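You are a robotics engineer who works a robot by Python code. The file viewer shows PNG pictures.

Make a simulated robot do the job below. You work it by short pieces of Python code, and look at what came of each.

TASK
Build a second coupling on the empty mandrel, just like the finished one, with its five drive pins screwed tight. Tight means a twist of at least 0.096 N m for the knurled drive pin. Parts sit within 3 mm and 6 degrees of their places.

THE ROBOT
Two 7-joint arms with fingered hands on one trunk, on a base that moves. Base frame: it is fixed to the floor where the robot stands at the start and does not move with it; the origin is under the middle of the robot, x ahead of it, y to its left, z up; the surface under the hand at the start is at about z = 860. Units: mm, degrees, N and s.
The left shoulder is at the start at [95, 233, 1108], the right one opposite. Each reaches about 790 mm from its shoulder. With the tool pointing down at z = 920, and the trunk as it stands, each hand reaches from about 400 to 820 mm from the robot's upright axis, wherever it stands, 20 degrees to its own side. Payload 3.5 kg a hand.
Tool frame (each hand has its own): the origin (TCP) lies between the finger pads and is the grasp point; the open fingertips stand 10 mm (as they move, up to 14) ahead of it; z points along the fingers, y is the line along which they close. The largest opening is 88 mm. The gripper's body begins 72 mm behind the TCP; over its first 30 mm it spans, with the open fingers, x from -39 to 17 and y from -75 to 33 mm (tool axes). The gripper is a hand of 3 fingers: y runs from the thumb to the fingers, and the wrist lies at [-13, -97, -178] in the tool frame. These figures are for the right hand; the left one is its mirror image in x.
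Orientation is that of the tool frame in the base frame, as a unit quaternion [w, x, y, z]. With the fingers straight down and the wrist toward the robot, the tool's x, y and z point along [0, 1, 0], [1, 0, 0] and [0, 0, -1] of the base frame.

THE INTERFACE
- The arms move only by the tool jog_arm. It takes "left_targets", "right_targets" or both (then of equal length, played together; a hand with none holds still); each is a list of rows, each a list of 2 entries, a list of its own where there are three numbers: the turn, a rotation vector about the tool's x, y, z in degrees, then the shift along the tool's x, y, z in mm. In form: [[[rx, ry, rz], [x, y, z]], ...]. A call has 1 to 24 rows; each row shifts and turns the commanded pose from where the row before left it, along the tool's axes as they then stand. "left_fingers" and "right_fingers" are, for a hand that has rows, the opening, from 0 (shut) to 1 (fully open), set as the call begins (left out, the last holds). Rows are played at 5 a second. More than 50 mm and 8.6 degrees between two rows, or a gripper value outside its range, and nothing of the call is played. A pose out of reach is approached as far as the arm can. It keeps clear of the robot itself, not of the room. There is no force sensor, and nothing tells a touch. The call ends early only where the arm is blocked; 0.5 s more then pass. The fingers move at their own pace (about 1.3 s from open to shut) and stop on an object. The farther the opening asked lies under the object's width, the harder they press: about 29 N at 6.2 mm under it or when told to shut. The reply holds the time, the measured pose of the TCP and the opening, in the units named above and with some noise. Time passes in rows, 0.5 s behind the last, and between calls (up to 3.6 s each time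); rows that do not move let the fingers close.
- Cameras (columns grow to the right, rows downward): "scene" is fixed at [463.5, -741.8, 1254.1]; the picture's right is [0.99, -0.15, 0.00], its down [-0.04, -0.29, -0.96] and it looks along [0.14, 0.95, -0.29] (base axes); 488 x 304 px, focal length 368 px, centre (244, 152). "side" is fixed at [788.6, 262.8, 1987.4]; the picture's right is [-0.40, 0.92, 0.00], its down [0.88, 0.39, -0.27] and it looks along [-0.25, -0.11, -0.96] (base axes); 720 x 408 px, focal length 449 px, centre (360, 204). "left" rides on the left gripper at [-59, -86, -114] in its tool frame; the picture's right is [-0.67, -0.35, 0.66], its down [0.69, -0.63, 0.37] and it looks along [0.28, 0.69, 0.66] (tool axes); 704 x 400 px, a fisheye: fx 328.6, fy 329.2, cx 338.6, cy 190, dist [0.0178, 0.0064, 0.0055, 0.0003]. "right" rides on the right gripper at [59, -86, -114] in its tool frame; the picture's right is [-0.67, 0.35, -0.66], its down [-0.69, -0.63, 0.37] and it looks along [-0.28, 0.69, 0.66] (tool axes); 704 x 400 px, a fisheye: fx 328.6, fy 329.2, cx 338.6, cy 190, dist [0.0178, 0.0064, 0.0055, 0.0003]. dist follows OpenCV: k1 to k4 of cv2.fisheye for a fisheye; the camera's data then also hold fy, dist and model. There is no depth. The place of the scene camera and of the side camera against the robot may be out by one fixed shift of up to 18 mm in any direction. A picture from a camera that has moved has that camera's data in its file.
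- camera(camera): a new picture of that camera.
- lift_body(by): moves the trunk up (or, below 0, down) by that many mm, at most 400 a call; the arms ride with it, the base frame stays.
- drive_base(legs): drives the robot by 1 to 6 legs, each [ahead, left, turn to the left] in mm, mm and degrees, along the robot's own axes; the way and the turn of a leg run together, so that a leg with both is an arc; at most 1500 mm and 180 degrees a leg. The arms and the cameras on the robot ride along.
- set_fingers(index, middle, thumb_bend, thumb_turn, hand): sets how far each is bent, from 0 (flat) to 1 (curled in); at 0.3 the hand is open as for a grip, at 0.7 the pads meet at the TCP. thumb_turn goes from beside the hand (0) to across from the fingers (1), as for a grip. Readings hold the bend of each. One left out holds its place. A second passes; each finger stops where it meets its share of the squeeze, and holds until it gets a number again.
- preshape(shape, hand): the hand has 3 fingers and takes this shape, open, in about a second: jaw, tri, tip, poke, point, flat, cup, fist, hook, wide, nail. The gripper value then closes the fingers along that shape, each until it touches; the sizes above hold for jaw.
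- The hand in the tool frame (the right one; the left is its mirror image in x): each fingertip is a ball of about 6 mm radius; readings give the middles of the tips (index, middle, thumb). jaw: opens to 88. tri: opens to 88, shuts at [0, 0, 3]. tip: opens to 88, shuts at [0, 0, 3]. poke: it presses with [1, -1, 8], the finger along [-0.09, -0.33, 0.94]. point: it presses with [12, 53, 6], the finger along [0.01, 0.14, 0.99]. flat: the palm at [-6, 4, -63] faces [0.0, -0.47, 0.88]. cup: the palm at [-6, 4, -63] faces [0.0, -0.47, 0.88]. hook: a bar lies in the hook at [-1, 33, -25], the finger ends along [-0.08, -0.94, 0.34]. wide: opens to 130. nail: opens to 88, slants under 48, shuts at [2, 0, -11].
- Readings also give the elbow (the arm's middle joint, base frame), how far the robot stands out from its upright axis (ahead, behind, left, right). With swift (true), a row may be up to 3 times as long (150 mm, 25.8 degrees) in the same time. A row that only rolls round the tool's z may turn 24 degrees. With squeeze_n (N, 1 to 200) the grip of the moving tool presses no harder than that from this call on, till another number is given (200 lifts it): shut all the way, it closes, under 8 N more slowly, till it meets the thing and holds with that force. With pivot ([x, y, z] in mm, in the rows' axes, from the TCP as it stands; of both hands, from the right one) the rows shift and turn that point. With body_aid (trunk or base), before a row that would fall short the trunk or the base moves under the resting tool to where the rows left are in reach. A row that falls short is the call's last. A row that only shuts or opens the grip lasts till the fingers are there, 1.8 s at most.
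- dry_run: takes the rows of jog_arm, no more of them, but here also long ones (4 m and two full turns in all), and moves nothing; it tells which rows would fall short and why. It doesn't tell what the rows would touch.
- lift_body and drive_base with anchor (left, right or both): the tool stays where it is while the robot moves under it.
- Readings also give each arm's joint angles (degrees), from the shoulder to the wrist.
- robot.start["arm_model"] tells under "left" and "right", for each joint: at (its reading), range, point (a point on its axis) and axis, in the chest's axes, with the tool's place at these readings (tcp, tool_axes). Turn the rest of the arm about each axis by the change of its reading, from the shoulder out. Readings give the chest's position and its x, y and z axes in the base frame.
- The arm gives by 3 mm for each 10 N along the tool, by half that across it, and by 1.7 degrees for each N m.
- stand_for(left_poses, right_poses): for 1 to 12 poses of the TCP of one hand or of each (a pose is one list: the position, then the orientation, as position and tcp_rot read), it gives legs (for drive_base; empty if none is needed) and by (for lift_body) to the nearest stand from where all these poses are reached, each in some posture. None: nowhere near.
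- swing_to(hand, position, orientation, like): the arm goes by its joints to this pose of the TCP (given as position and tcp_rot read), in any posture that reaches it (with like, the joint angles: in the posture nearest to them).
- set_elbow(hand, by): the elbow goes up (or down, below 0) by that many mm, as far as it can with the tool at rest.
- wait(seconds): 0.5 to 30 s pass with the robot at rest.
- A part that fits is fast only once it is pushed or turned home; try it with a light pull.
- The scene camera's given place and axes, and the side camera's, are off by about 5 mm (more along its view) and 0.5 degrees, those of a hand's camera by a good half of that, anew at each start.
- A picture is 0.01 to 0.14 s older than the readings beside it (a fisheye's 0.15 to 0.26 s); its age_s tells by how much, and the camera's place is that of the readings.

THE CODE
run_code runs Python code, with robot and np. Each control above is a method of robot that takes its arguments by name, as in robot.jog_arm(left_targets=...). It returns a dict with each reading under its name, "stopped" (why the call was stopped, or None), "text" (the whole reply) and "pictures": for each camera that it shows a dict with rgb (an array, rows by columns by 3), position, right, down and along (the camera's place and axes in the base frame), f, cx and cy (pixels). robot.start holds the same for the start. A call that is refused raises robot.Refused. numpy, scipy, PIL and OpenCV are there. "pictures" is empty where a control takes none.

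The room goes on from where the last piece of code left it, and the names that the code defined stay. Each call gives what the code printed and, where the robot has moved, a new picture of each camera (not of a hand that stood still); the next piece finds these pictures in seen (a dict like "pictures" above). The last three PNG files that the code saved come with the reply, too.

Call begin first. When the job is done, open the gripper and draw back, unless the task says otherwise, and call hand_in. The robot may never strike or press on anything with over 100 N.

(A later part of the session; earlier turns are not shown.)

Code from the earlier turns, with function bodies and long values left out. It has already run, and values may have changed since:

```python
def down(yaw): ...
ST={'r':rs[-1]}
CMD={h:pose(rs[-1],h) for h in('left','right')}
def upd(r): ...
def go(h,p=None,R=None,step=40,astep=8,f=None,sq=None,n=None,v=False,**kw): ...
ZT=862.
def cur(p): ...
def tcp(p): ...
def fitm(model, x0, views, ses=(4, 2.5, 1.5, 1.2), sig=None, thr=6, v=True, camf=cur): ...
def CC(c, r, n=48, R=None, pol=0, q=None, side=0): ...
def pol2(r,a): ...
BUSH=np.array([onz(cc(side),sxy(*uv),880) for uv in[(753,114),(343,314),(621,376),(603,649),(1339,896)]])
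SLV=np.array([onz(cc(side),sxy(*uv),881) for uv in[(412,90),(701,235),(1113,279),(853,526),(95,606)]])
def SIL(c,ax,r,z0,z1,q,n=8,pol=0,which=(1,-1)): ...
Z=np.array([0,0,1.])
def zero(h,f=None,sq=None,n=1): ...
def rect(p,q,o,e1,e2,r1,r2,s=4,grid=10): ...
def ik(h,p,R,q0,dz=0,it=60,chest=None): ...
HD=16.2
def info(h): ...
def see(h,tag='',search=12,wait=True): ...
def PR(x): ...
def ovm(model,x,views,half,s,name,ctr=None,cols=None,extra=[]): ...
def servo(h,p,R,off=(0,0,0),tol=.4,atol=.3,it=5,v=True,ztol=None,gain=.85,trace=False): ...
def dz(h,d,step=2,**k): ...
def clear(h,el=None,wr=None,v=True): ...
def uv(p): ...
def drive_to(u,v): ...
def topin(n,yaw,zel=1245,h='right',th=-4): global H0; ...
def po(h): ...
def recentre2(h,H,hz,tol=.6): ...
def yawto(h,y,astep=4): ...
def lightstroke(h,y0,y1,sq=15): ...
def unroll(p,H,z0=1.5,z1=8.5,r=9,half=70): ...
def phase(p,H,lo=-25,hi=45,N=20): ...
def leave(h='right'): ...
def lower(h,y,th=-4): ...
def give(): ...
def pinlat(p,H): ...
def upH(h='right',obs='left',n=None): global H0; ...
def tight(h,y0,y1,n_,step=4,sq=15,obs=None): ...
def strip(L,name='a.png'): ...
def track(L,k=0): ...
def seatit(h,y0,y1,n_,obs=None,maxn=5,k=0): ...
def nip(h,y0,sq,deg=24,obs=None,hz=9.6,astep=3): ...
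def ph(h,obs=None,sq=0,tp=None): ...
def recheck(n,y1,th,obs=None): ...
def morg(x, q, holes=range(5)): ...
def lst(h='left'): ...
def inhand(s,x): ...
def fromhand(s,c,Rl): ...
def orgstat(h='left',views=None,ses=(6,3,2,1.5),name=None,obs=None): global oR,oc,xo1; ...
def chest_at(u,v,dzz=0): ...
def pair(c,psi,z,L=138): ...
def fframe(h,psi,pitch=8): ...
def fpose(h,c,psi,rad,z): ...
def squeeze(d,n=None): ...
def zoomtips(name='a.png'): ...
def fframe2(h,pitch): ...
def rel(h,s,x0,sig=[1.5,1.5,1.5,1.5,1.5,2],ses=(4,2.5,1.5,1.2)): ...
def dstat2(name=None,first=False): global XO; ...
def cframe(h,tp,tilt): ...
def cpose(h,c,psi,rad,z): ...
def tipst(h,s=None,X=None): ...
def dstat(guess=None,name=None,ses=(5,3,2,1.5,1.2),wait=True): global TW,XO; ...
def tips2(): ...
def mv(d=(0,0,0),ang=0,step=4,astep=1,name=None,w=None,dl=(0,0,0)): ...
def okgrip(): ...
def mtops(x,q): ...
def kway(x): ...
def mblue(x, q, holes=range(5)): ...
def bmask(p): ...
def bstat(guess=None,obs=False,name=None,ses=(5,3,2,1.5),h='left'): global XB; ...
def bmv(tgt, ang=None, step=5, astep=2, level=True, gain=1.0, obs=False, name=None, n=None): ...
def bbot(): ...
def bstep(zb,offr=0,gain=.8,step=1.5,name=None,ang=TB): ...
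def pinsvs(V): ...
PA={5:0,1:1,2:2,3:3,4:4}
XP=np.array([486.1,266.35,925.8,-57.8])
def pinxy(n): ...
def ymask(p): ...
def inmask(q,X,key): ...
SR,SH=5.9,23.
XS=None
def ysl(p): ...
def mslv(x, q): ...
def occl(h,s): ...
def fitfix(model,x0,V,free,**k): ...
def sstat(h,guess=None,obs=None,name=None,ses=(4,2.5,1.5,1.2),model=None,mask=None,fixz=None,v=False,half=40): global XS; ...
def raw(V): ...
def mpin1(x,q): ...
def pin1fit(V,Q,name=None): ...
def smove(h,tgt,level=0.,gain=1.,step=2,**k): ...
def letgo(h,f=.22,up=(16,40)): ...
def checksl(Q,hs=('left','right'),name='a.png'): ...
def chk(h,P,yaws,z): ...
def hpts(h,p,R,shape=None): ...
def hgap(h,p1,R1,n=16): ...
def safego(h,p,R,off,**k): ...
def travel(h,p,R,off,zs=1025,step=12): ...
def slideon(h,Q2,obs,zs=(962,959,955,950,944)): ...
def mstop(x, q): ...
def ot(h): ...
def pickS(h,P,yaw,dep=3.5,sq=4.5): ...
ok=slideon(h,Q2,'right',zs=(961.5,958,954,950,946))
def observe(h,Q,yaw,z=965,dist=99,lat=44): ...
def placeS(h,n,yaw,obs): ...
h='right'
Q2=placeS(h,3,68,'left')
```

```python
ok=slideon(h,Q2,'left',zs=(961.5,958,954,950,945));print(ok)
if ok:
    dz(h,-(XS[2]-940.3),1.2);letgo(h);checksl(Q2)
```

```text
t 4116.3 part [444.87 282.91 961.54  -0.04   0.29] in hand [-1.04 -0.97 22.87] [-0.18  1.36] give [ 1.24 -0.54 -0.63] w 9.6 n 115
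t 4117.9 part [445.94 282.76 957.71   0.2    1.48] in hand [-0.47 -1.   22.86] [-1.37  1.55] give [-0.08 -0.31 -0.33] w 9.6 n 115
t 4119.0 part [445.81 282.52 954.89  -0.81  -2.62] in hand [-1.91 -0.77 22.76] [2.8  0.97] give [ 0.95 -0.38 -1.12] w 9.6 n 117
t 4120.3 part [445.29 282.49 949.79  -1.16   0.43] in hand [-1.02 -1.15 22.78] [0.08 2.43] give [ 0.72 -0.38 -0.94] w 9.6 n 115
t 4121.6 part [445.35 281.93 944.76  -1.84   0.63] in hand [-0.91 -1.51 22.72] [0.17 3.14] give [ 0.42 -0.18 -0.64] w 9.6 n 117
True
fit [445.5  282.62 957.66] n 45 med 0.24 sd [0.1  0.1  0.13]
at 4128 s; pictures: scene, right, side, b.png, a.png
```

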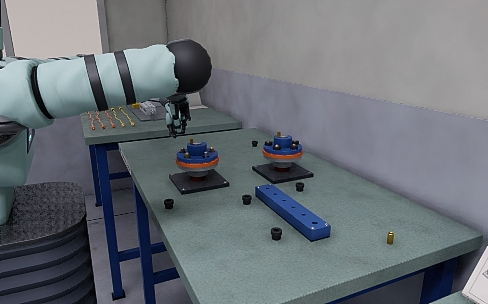

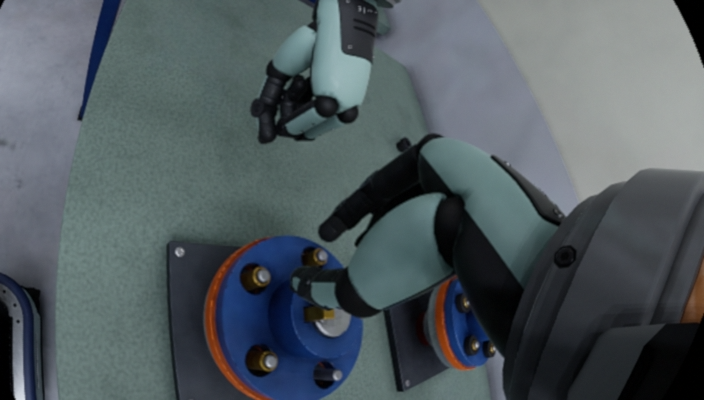

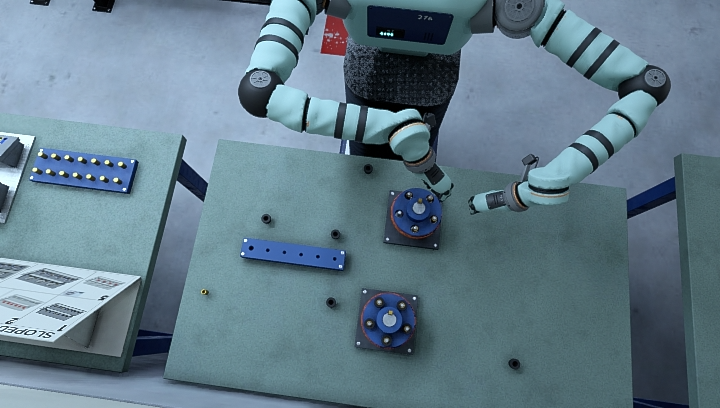

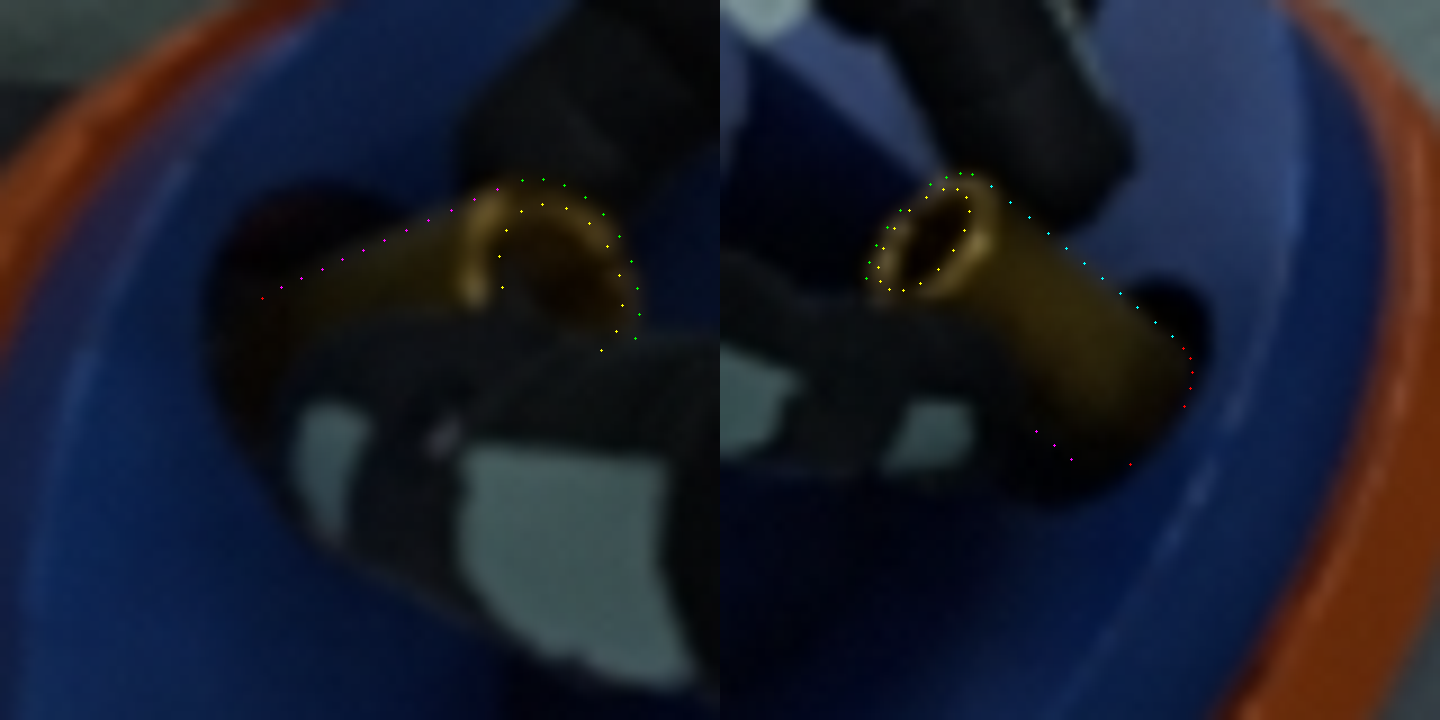

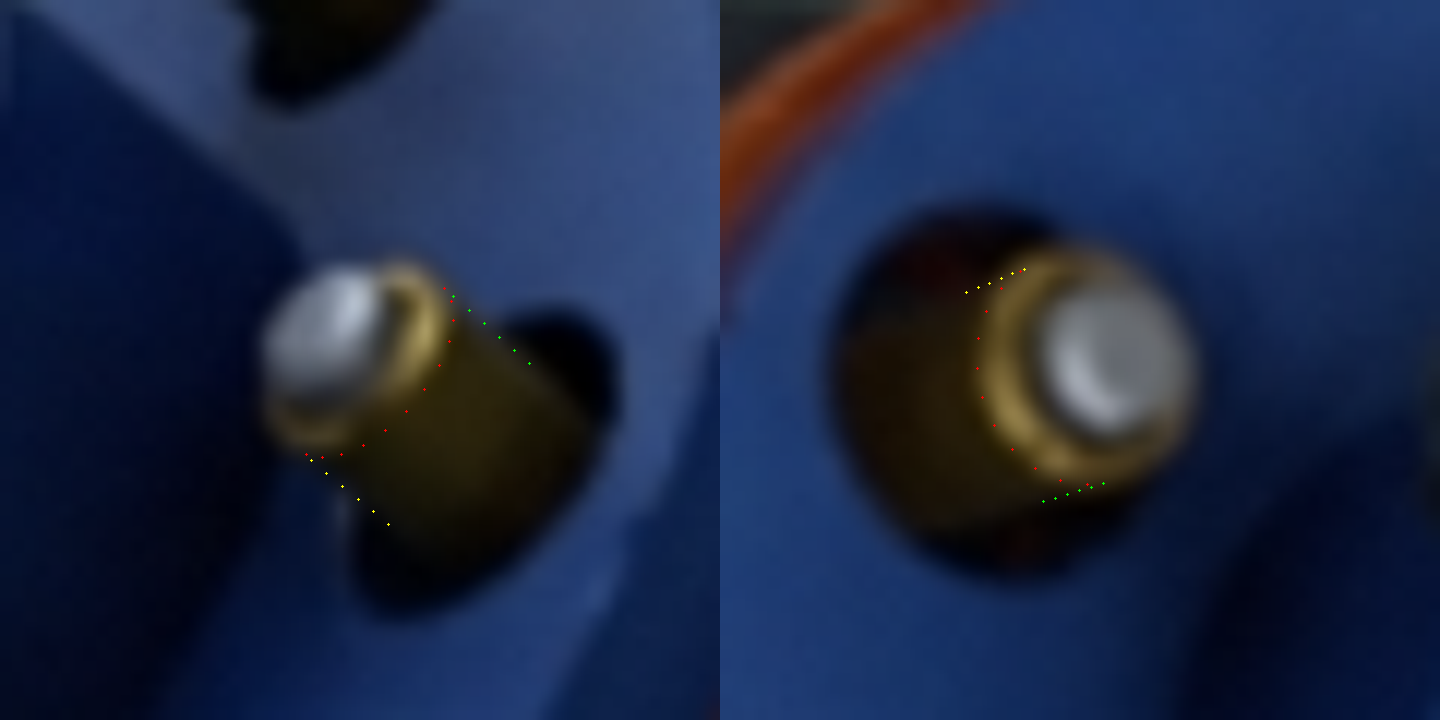

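```python
for u,v in[(120,-60),(135,-40),(135,-100),(140,20)]:
    for z in(878,1000):
        q=[70,70,-70,60,120,-50,20];o_=[]
        for y in(-10,10,30,50):
            q1,mg,el=ik('right',np.r_[SLV[4][:2],z],down(y),q,chest=chest_at(u,v));o_.append((y,int(mg),int(q1[3]),int(q1[5]),int(el[2])))
        print(u,v,z,o_)
for u,v in[(130,300),(140,220),(140,380)]:
    for z in(872,1000):
        q=[70,70,-70,60,120,-50,20];o_=[]
        for y in(-20,0,16,35):
            q1,mg,el=ik('left',np.r_[BUSH[4][:2],z],down(y),q,chest=chest_at(u,v));o_.append((y,int(mg),int(q1[3]),int(q1[5]),int(el[2])))
        print('L',u,v,z,o_)
print(ST['r']['stands out'],uv(BUSH[4]))
```

```text
120 -60 878 [(-10, 65, 67, -67, 1135), (10, 66, 68, -52, 1134), (30, 60, 62, -47, 1119), (50, 49, 51, -59, 1089)]
120 -60 1000 [(-10, 66, 72, -79, 1198), (10, 70, 72, -66, 1192), (30, 61, 67, -62, 1177), (50, 50, 56, -73, 1146)]
135 -40 878 [(-10, 65, 72, -66, 1139), (10, 67, 72, -51, 1138), (30, 65, 67, -46, 1123), (50, 53, 55, -59, 1090)]
135 -40 1000 [(-10, 66, 77, -78, 1201), (10, 66, 77, -65, 1195), (30, 60, 71, -61, 1180), (50, 48, 61, -73, 1146)]
135 -100 878 [(-10, 65, 74, -73, 1135), (10, 66, 75, -57, 1137), (30, 69, 71, -47, 1128), (50, 58, 62, -53, 1100)]
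135 -100 1000 [(-10, 65, 78, -84, 1201), (10, 63, 80, -70, 1196), (30, 65, 76, -62, 1184), (50, 51, 67, -68, 1157)]
140 20 878 [(-10, 65, 70, -60, 1142), (10, 66, 68, -47, 1138), (30, 59, 61, -48, 1114), (50, 44, 46, -66, 1083)]
140 20 1000 [(-10, 68, 74, -73, 1200), (10, 68, 73, -62, 1192), (30, 55, 66, -63, 1170), (50, 46, 52, -80, 1138)]
L 130 300 872 [(-20, -1, 2, -55, 1108), (0, 16, 18, -49, 1105), (16, 20, 22, -53, 1108), (35, -1, 2, -58, 1104)]
L 130 300 1000 [(-20, 9, 11, -68, 1174), (0, 33, 35, -64, 1172), (16, 35, 37, -69, 1178), (35, 25, 27, -78, 1178)]
L 140 220 872 [(-20, 20, 22, -57, 1097), (0, 39, 41, -49, 1106), (16, 43, 45, -53, 1114), (35, 39, 41, -65, 1115)]
L 140 220 1000 [(-20, 34, 36, -71, 1156), (0, 47, 49, -64, 1171), (16, 50, 52, -68, 1181), (35, 47, 49, -79, 1185)]
L 140 380 872 [(-20, -1, 24, -50, 1094), (0, -1, 2, -48, 1103), (16, -1, 3, -52, 1102), (35, -1, 28, -68, 1111)]
L 140 380 1000 [(-20, -1, 5, -65, 1174), (0, 20, 22, -64, 1174), (16, 14, 16, -68, 1175), (35, -1, 9, -77, 1172)]
[513.0, 251.0, 562.0, 321.0] [859.6  387.63]
at 4128 s; pictures: none, as the robot has not moved
```

```python
dz('left',65,10);dz('right',15,10)
drive_to(120,15)
print(CMD['left'][0],CMD['right'][0])
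travel('right',[640,60,1030],down(35),np.zeros(3),zs=1030)
pickS('right',SLV[4],16,sq=5.5)
```

```text
None [120.07  15.41] [111.0, 48.3, 15.8] [123.1, 52.7, 1158.2]
[ 508.3  387.8 1023.7] [ 525.3  279.1 1032.6]
right elbow [ 514.8 -294.9 1167.2] clear [(137, 'cam', 'table'), (178, 'fore', 'table'), (227, 'upper', 'table'), (324, 'cam', 'fin')]
servo right 1 e [ 1.    0.1  -0.05] w [-0.16 -0.09  0.02] n 102
fit [ 862.92 -134.07] n 51 med 0.44 sd [0.1  0.07]
servo right 1 e [-0.39 -0.62 -0.02] w [-0.15 -0.08  0.02] n 94
servo right 4 e [-0.37 -0.3  -0.54] w [-0.16 -0.07  0.03] n 86
right elbow [ 514.  -285.5 1138.9] clear [(89, 'cam', 'table'), (130, 'fore', 'table'), (198, 'upper', 'table'), (317, 'cam', 'fin')]
t 4164.6 part [ 862.92 -134.26  858.94   -0.66   -0.24] in hand [-0.19 -0.47 23.09] [ 0.87 -0.06] give [ 0.49 -0.97 -0.64] w 6.3 n 92
t 4166.5 part [ 862.75 -133.94  868.3    -1.46    0.43] in hand [-0.33 -0.8  23.09] [1.45 0.78] give [ 0.38 -1.53 -0.  ] w 6.3 n 96
t 4168.5 part [ 861.   -133.73  899.54   -0.7     0.44] in hand [ 0.39 -0.88 23.09] [0.74 0.58] give [ 1.84 -1.05 -1.24] w 6.3 n 101
right w 6.3 tips [[0.9, 10.0, 4.4], [-7.8, -3.1, -47.9], [0.7, -9.8, 3.2]] q [79.7, 65.0, -80.7, 64.3, 96.5, -48.2, 35.5] elbow [514.7, -295.1, 1164.9]
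at 4169 s; pictures: scene, right, left, side, c.png, a.png
```

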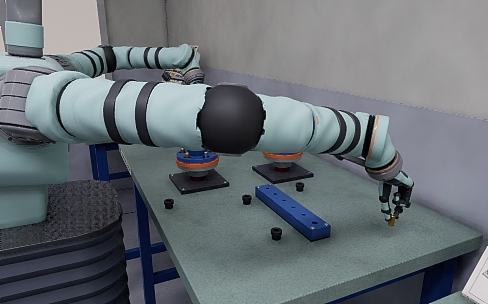

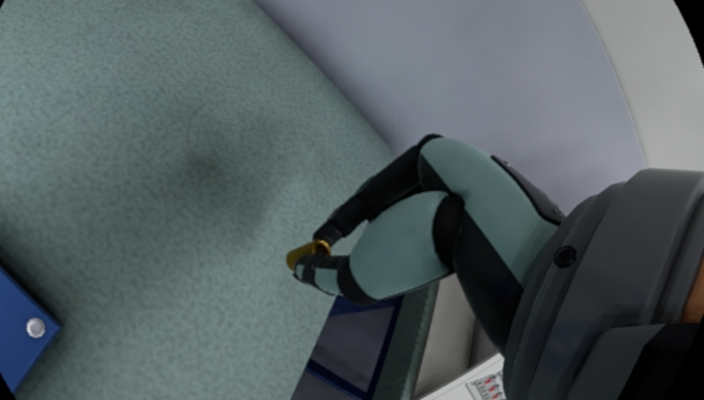

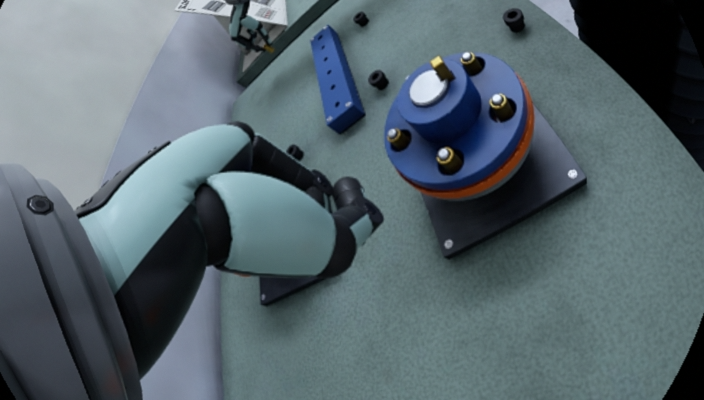

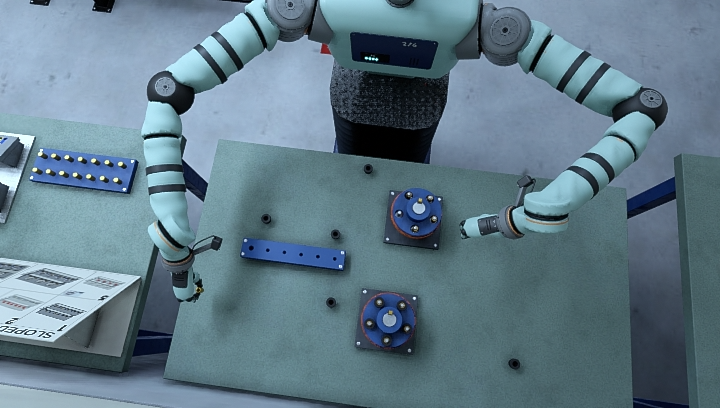

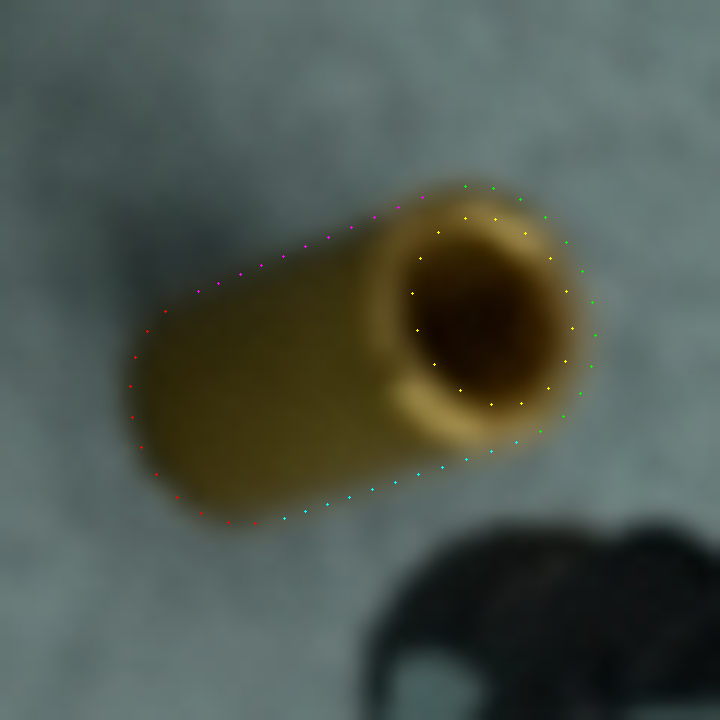

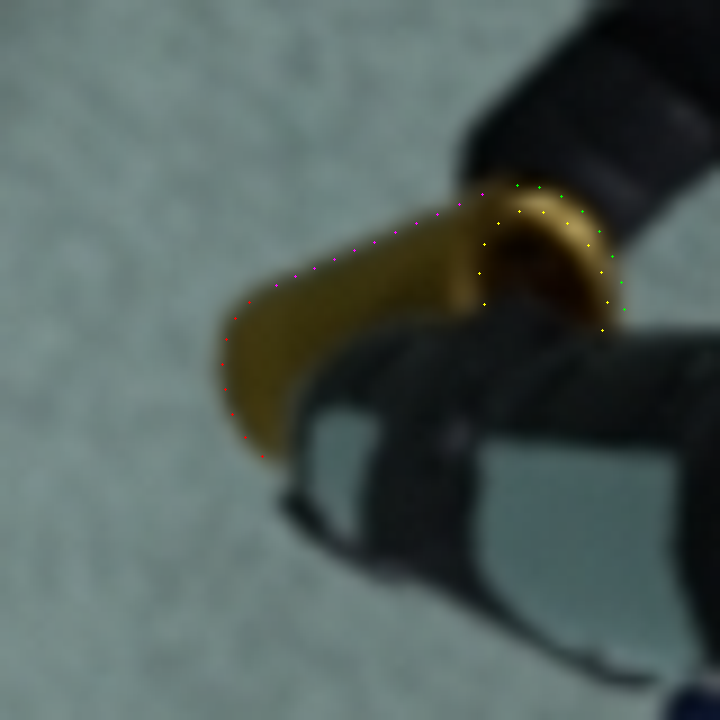

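```python
observe('left',pinxy(5),-98,z=995,dist=112)
h='right';travel(h,[640,80,1025],down(28),ot(h));sstat(h)
Q2=placeS(h,5,32,'left')
```

```text
left elbow [ 317.5  517.3 1156.8] clear [(157, 'cam', 'hubpins'), (164, 'cam', 'blue'), (170, 'cam', 'mandrel'), (176, 'cam', 'key')]
t 4182.2 part [ 639.24   78.43 1005.96   -1.14    1.04] in hand [-0.12 -1.33 23.09] [0.67 1.45] give [-0.3   0.72 -1.05] w 7.3 n 195
right elbow [ 529.7  -94.4 1254.8] clear [(117, 'cam', 'key'), (130, 'cam', 'blue'), (131, 'cam', 'mandrel'), (136, 'cam', 'hubpins')]
right w 7.3 tips [[0.5, 9.9, 2.5], [-7.8, -3.1, -47.9], [0.3, -10.0, 2.2]] q [109.9, 32.5, -86.7, 112.9, 88.4, -88.4, 121.3] elbow [529.7, -94.4, 1254.8]
t 4187.6 part [509.02 230.65 983.49  -1.9    0.54] in hand [-0.47 -1.25 23.09] [1.5 1.4] give [-0.27 -2.67 -0.18] w 7.3 n 163
   pin [509.84 229.37] vs [0.32 0.21]
t 4189.9 part [509.84 227.25 969.27   0.27   1.21] in hand [-0.26 -1.26 23.17] [0.01 1.96] give [-0.64 -0.72 -0.52] w 7.3 n 144
   pin [509.99 229.27] vs [0.47 0.11]
t 4191.5 part [509.2  230.24 965.77   0.62   1.45] in hand [-0.1  -1.35 23.03] [-0.41  2.  ] give [-0.21 -1.81 -0.66] w 7.3 n 143
t 4192.4 part [508.91 229.64 964.06   0.25   0.9 ] in hand [-0.15 -1.27 23.23] [0.19 1.72] give [ 0.69 -2.08 -0.01] w 7.3 n 143
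t 4193.4 part [510.59 228.64 964.5    0.07   1.02] in hand [-0.21 -1.25 23.22] [0.29 1.93] give [-0.15 -1.45 -0.2 ] w 7.3 n 141
t 4194.4 part [509.35 229.2  963.8    0.41   1.14] in hand [-0.15 -1.23 23.36] [-0.07  1.85] give [ 0.35 -1.39 -0.33] w 7.3 n 144
t 4195.6 part [510.37 230.   963.34   0.57   2.4 ] in hand [-0.05 -1.43 23.39] [-0.87  2.84] give [-0.5  -2.15  0.09] w 7.3 n 143
t 4196.6 part [509.75 229.7  964.37   0.66   1.4 ] in hand [-0.09 -1.29 23.24] [-0.42  1.95] give [-0.27 -2.47 -0.32] w 7.3 n 143
t 4197.6 part [509.49 229.05 963.77   0.31   0.81] in hand [-0.14 -1.25 23.23] [0.19 1.62] give [ 0.08 -2.23 -0.28] w 7.3 n 141
err [-0.3  -0.22]
at 4198 s; pictures: scene, right, left, side, b.png
```

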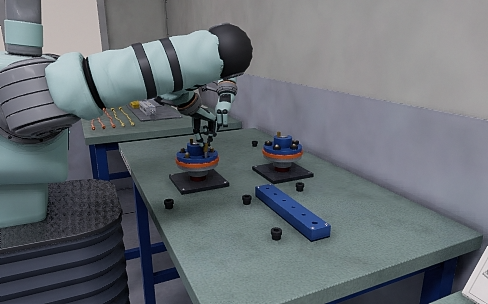

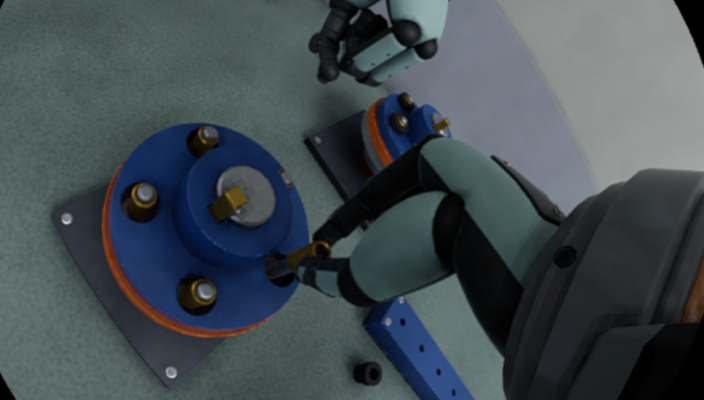

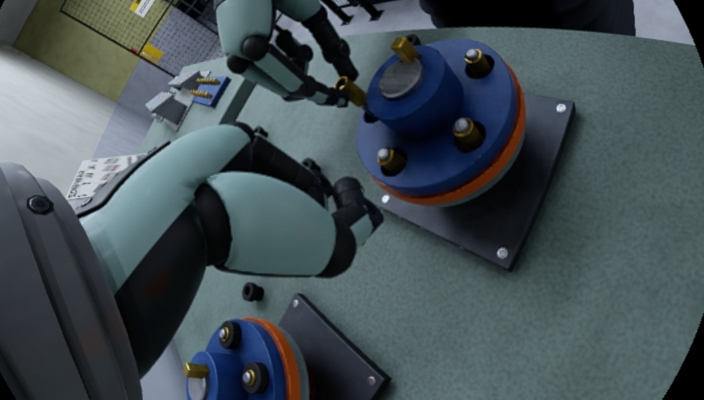

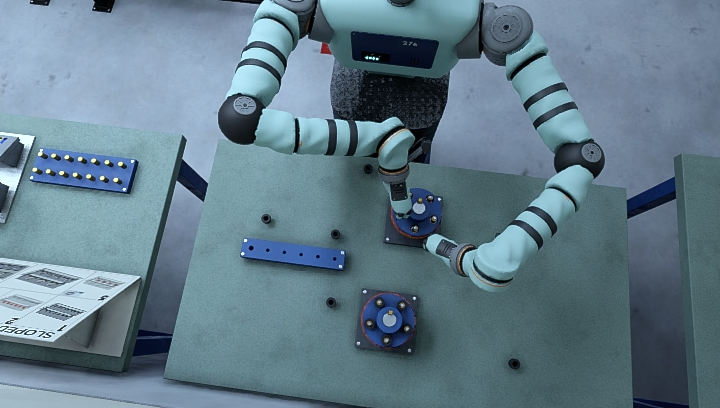

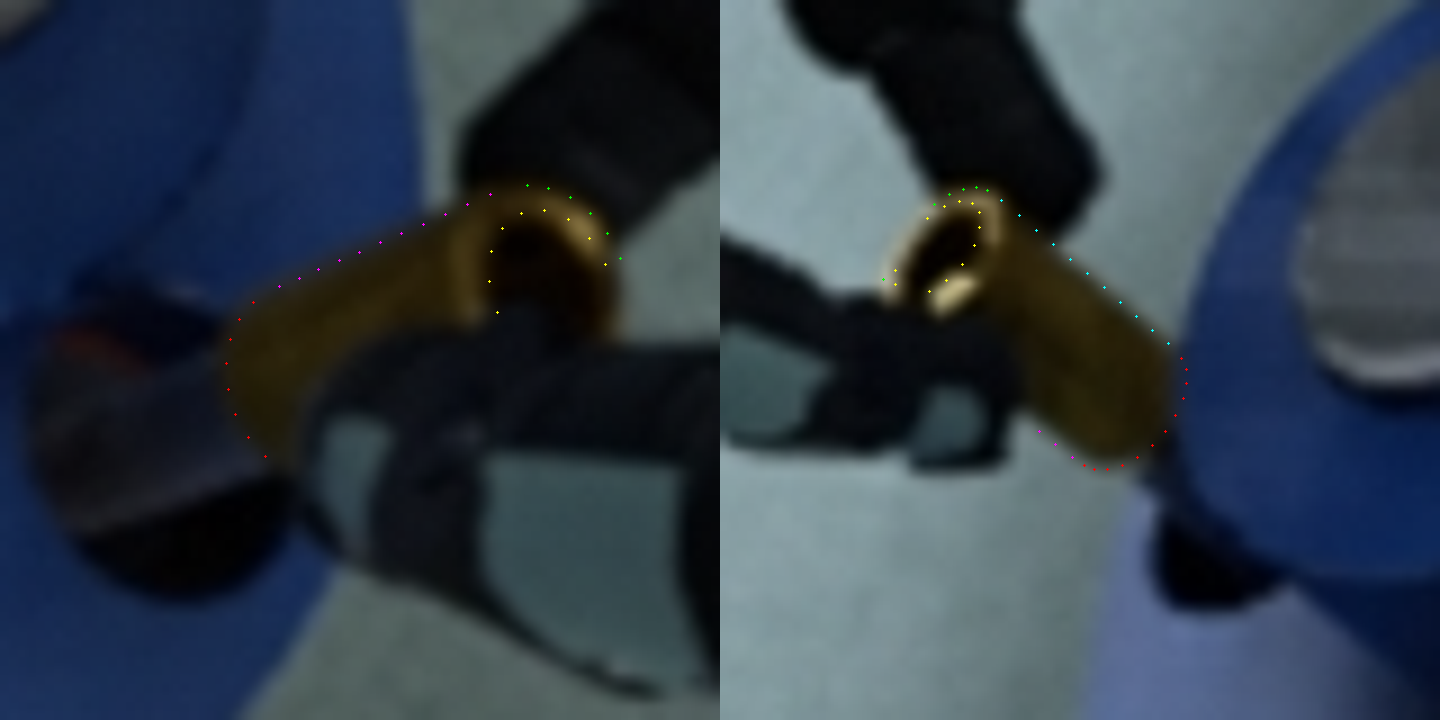

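```python
ok=slideon(h,Q2,'left',zs=(961.5,958,954,950,945));print(ok)
if ok:
    dz(h,-(XS[2]-940.3),1.2);letgo(h);checksl(Q2,hs=('right',))
```

```text
t 4198.6 part [509.77 229.29 962.39   0.4    1.76] in hand [ 0.11 -1.62 23.09] [-0.38  2.39] give [-0.49 -2.34 -1.03] w 7.3 n 141
t 4200.2 part [509.93 228.9  957.25   4.     3.56] in hand [ 1.33 -1.35 23.23] [-4.38  1.98] give [-1.07 -0.78 -0.4 ] w 7.3 n 137
t 4201.4 part [509.65 229.02 954.48   1.84  -0.61] in hand [ 0.19 -0.71 23.19] [-0.34 -0.38] give [-0.29 -0.66 -0.84] w 7.3 n 136
t 4202.8 part [510.18 229.62 950.     1.32  -1.42] in hand [-0.05 -0.72 22.97] [ 0.53 -0.82] give [-0.54 -1.05 -0.63] w 7.3 n 129
t 4204.2 part [509.92 229.06 944.82  -0.64  -1.41] in hand [-0.51 -1.48 22.79] [2.18 0.23] give [-0.67 -1.26 -0.28] w 7.4 n 125
True
fit [509.71 228.95 957.52] n 20 med 0.2 sd [0.39 0.15 0.75]
at 4211 s; pictures: scene, right, side, b.png, a.png
```

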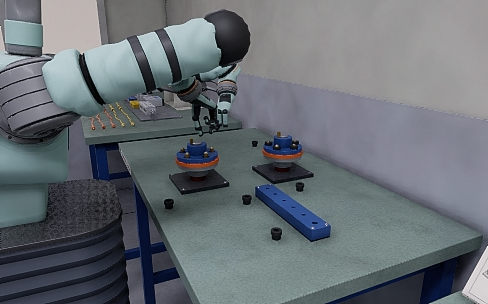

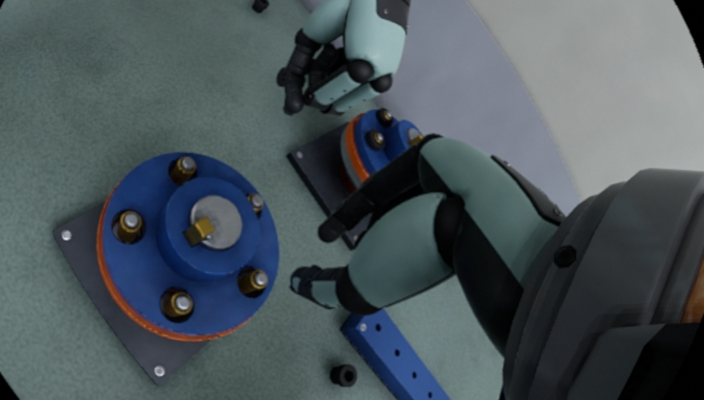

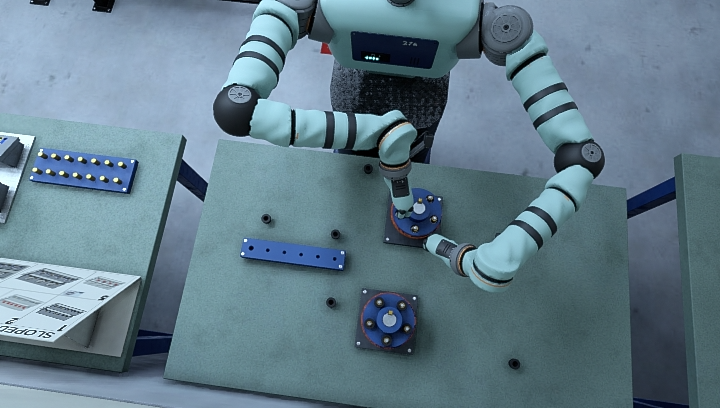

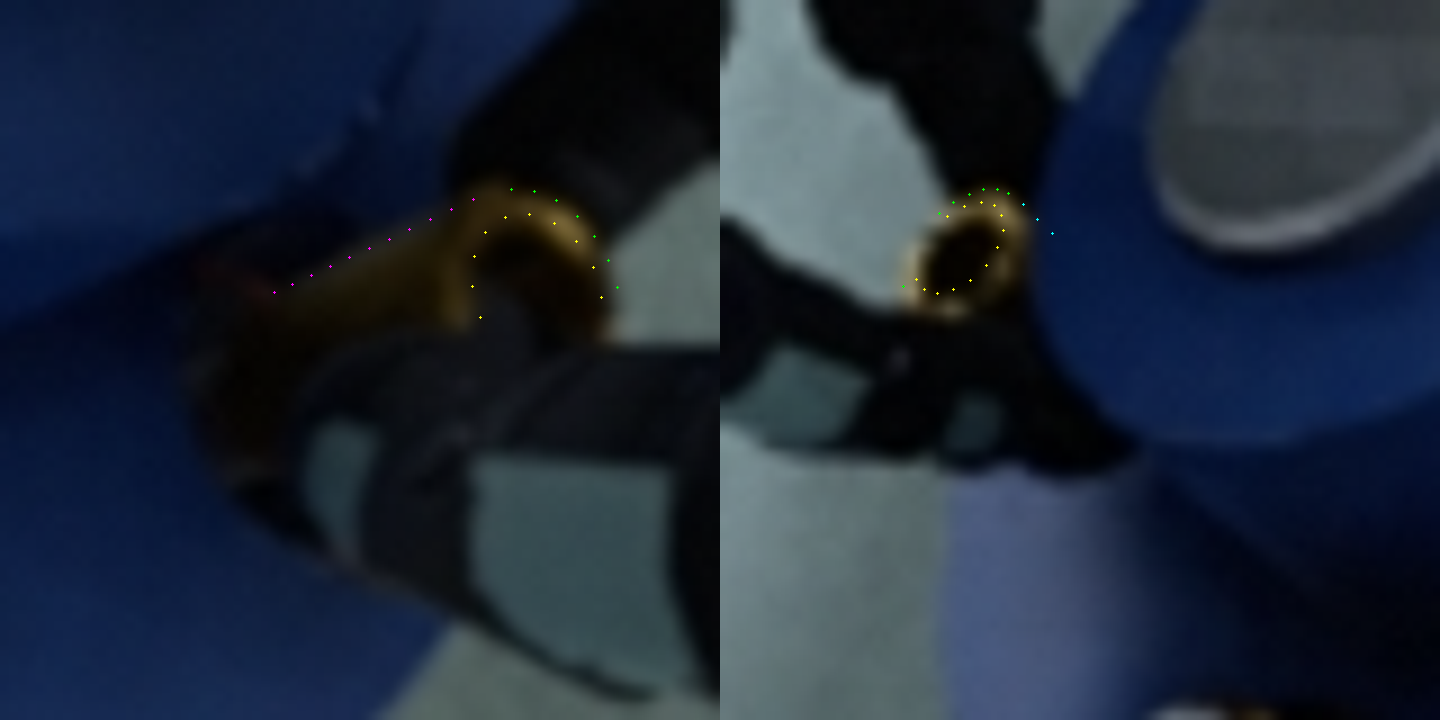

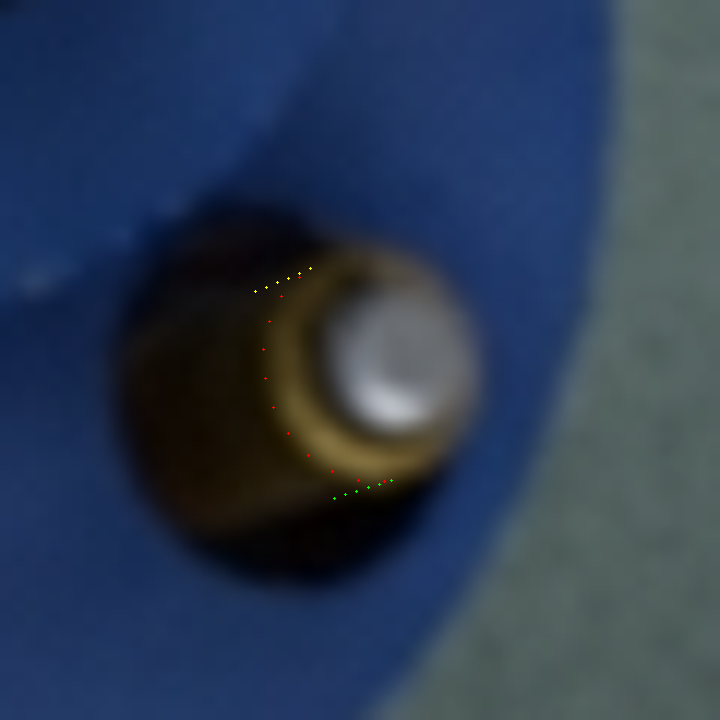

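```python
V=[bmask(see('right')),bmask(see('left',wait=False))]
XB=fitm(mblue,[486.1,266.35,975.9,0,0,-58.2],V,sig=[2]*6)
xp=fitm(lambda x,q:[CC(np.array(x[:3])+pol2(43.95,x[3]+72*k)+35.8*Z,3.55,14,q=q,side=-1) for k in range(5)]+sum([SIL(np.array(x[:3])+pol2(43.95,x[3]+72*k),Z,SR,24,31,q,6) for k in range(5)],[]),XP,V,ses=(3,2,1.5),sig=[.5,.5,.3,2])
print('blue-pins',XB[5]-xp[3],XB[:2]-xp[:2])
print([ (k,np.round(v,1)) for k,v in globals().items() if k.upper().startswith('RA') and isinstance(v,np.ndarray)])
im=rect(V[0],cur(V[0]),[0,0,ZT],pol2(1,HD),pol2(1,HD+90),(540,820),(-300,40),s=2.5,grid=20);im.save('a.png')
print([uv(b) for b in BUSH])
```

```text
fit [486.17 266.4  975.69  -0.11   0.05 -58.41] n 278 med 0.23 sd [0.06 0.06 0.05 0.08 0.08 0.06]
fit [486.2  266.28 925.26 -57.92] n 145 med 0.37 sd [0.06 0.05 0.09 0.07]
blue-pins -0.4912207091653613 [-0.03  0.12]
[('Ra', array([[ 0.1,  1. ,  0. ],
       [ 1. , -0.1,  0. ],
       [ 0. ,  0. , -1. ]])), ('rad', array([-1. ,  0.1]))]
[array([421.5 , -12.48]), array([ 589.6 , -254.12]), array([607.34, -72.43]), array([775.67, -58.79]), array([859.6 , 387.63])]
at 4212 s; pictures: scene, side, a.png
```

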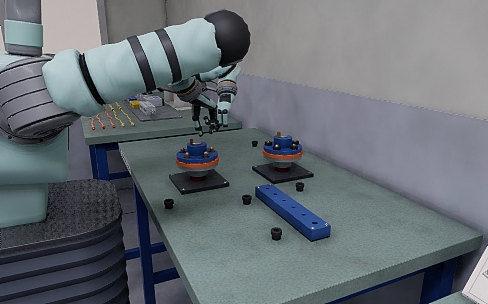

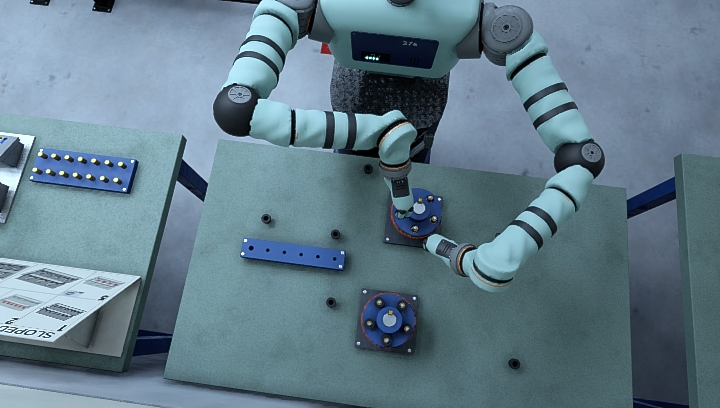

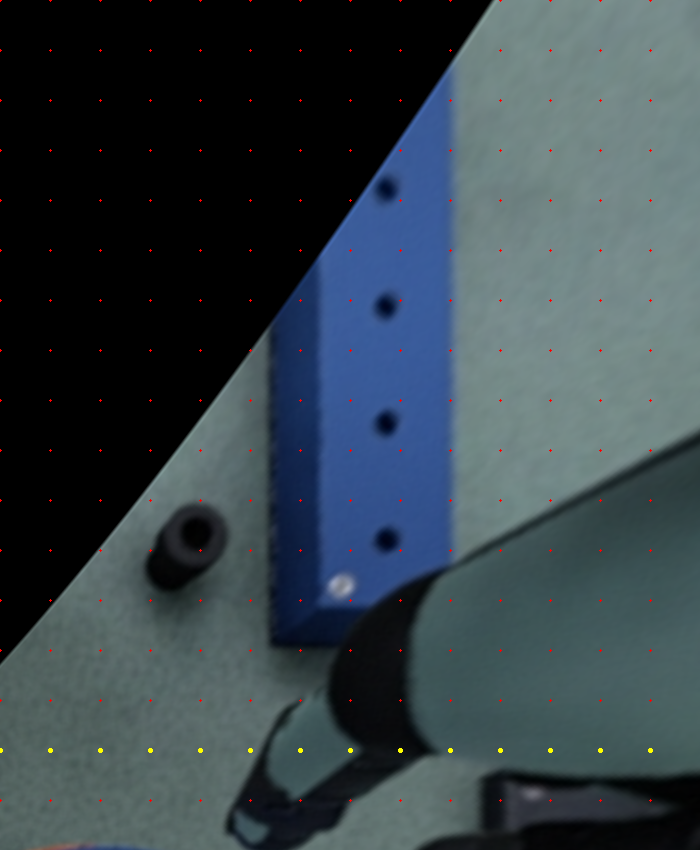

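```python
XP=np.array([486.2,266.33,925.8,-57.9]);XH=np.array([486.17,266.4,0,-58.4])
def holexy(n): return XH[:3]*[1,1,0]+pol2(44,XH[3]+72*PA[n])
BD=dict(h=19.6,rf=12.0,ri=6.2,rb=9.7,hf=8.6)
def occv(q,X,vis):
    for Cc,rr in q.get('occ',[]):
        d=q['position']-X;L=np.linalg.norm(d,axis=1);d=d/L[:,None];t=np.clip(((Cc-X)*d).sum(1),0,L);vis=vis&~((np.linalg.norm(X+t[:,None]*d-Cc,axis=1)<rr)&(t>1))
    return vis
def mbush(x,q,D=None):   # bottom centre, tilt
    D=D or BD;R=PR(x);c=np.array(x[:3]);ax=R[:,2];H=D['h'];zf=H-D['hf']
    m=[CC(c+(H-.2)*ax,D['rf']-.1,32,R,q=q,side=-1,pol=1),CC(c+H*ax,D['ri'],24,R,q=q,pol=1),CC(c+.3*ax,D['rb']-.1,28,R,q=q,side=1,pol=1)]+SIL(c,ax,D['rf'],zf+1,H-1,q,5,pol=1)+SIL(c,ax,D['rb'],.8,3,q,2,pol=1)
    X,T_,pl,vis=CC(c+(zf+.2)*ax,D['rf']-.1,32,R,q=q,side=1,pol=1)
    d=q['position']-c;d-=ax*(d@ax);d/=np.linalg.norm(d);m.append((X,T_,pl,vis&(np.abs((X-c)@np.cross(ax,d))>D['rb']+.6)))
    return [(X,T_,pl,occv(q,X,vis)) for X,T_,pl,vis in m]
def dark(p):
    q=dict(p);r=p['rgb'].astype(float).max(2);Y=np.clip(np.sqrt(r)*18,0,255);q['rgb']=np.repeat(Y[...,None],3,2).astype(np.uint8);q.pop('fl',None);q['raw']=p['rgb'];return q
h='right';P=np.r_[BUSH[2][:2],ZT]
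travel(h,[*P[:2],1025],down(75),po(h));upd(robot.preshape(shape='tri',hand=h));zero(h,.48,8,n=4);info(h)
travel(h,P+[0,0,20+45],down(75),po(h));clear(h)
servo(h,P+[0,0,20+22],down(75),po(h),tol=1.5,ztol=2,it=2) if False else None
s=servo(h,P+[0,0,20+35],down(75),po(h),tol=1.5,ztol=2,it=2);dz(h,-15,4);s=dark(see(h))
def mfree(x,q): return mbush([x[0],x[1],ZT,0,0],q,dict(h=x[2],rf=x[3],ri=x[4],rb=x[5],hf=x[6]))
xf=fitm(mfree,[*P[:2],19.6,12,6.2,9.7,8.6],[s],sig=[1,1,1,1,1,1,1],thr=3);ovm(mfree,xf,raw([s]),40,12,'a.png',ctr=P+[0,0,10])
```

```text
right w 42.1 tips [[6.9, 27.2, 3.0], [-7.1, 27.2, 3.1], [-0.5, -28.2, 2.4]] q [89.5, 64.6, -70.8, 111.5, 108.1, -61.2, 26.1] elbow [516.9, -278.9, 1212.9]
right elbow [ 522.5 -275.3 1153.4] clear [(133, 'cam', 'table'), (173, 'fore', 'table'), (174, 'cam', 'hubpins'), (192, 'cam', 'blue')]
servo right 1 e [-0.81 -0.1  -1.22] w [ 0.03  0.14 -0.14] n 153
fit [603.61 100.09  18.81  12.05   5.93   9.64   6.85] n 64 med 0.16 sd [0.16 0.13 0.29 0.08 0.07 0.14 0.63]
at 4226 s; pictures: scene, right, side, a.png
```

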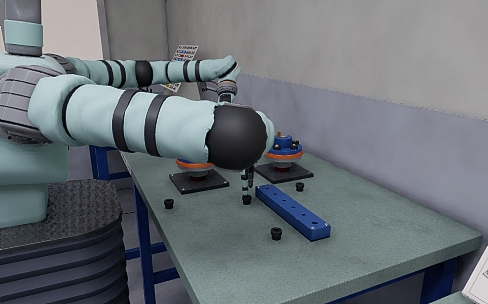

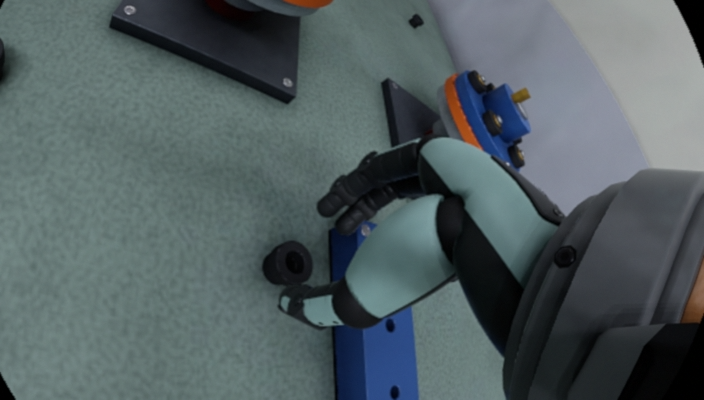

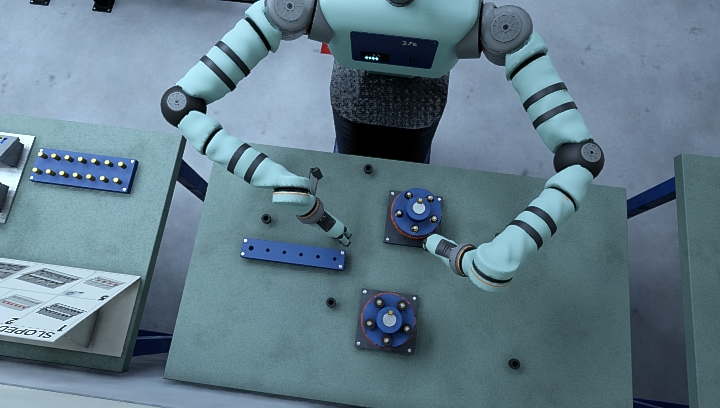

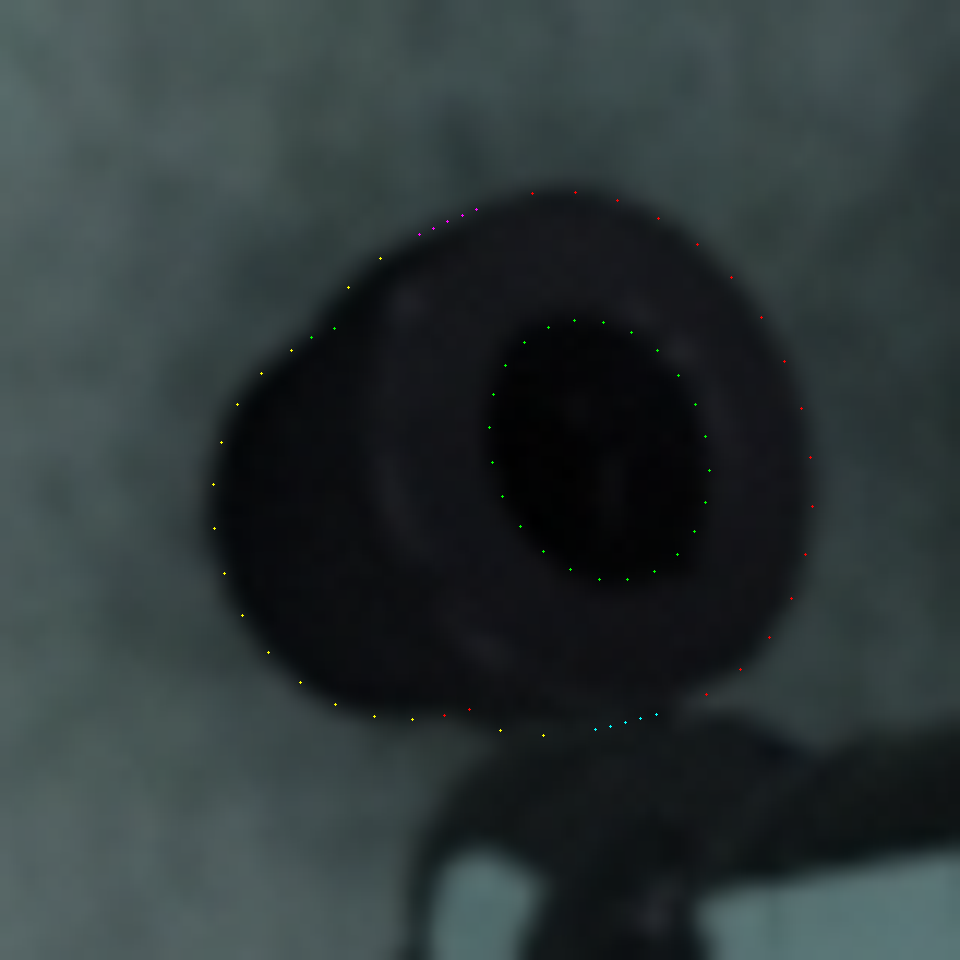

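```python
BD.update(h=19.3,rf=12.05,ri=6.05,rb=9.65,hf=7.8)
def occl(h,s):
    a,Ra=tcp(s);tp=np.array(ST['r'][h+'_fingertips']);o=[]
    for k,sg in((0,1),(2,-1))+(((1,1),) if ST['r'][h+'_shape']=='tri' else ()):
        for dd,rr in(([0,0,2],6.8),([0,3*sg,-4],7.2),([0,7*sg,-11],8.5),([0,12*sg,-19],9)):o.append((a+Ra@(tp[k]+dd),rr))
    return o
BK=dict(model=mbush,mask=dark,half=45)
def grabB(h,P,yaw,dep=2.0,sq=8):
    R=down(yaw);s=see(h);a,Ra=tcp(s);e=P+[0,0,19.3+9]-(a+Ra@po(h));assert np.linalg.norm(e[:2])<5;go(h,CMD[h][0]+e,step=3)
    s=servo(h,P+[0,0,19.3+9],R,po(h),tol=.8,ztol=1,it=2);assert np.linalg.norm(s['e'][:2])<2
    dz(h,-10.5,2);s=servo(h,P+[0,0,19.3-dep],R,po(h),tol=.55,ztol=.5,it=4,gain=.75);assert np.linalg.norm(s['e'])<1.4
    clear(h)
    zero(h,.35,5,n=2);zero(h,0,7,n=8);zero(h,0,sq,n=2);sstat(h,np.r_[P,0,0],**BK)
    dz(h,8,2);sstat(h,**BK);upd(robot.wait(seconds=3));sstat(h,name='a.png',**BK);info(h)
P=np.r_[(xf[:2]+BUSH[2][:2])/2,ZT];grabB(h,P,75)
```

```text
servo right 1 e [ 0.12 -0.5  -0.25] w [ 0.03  0.14 -0.13] n 131
servo right 3 e [-0.52  0.13  0.34] w [ 0.04  0.15 -0.14] n 117
right elbow [ 521.4 -270.4 1123.5] clear [(85, 'cam', 'table'), (126, 'fore', 'table'), (164, 'cam', 'hubpins'), (183, 'upper', 'table')]
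t 4238.2 part [604.04  99.26 858.94   0.45  -1.24] in hand [-0.15 -0.77 19.77] [ 0.93 -0.75] give [-0.22 -1.64 -1.6 ] w 17.2 n 123
t 4239.8 part [604.21  98.81 867.21   0.49  -1.32] in hand [-0.15 -0.79 19.77] [ 1.   -0.82] give [-0.41 -1.21 -1.87] w 17.2 n 133
t 4243.3 part [604.1   98.78 867.18   0.05  -0.91] in hand [-0.13 -0.9  19.77] [ 0.73 -0.28] give [-0.35 -1.28 -1.84] w 17.2 n 132
right w 17.2 tips [[6.7, 14.2, 3.5], [-7.0, 13.9, 2.8], [0.3, -16.6, 1.5]] q [73.2, 57.4, -75.1, 107.8, 85.7, -49.2, 23.3] elbow [520.6, -269.8, 1129.2]
at 4243 s; pictures: scene, right, side, a.png
```

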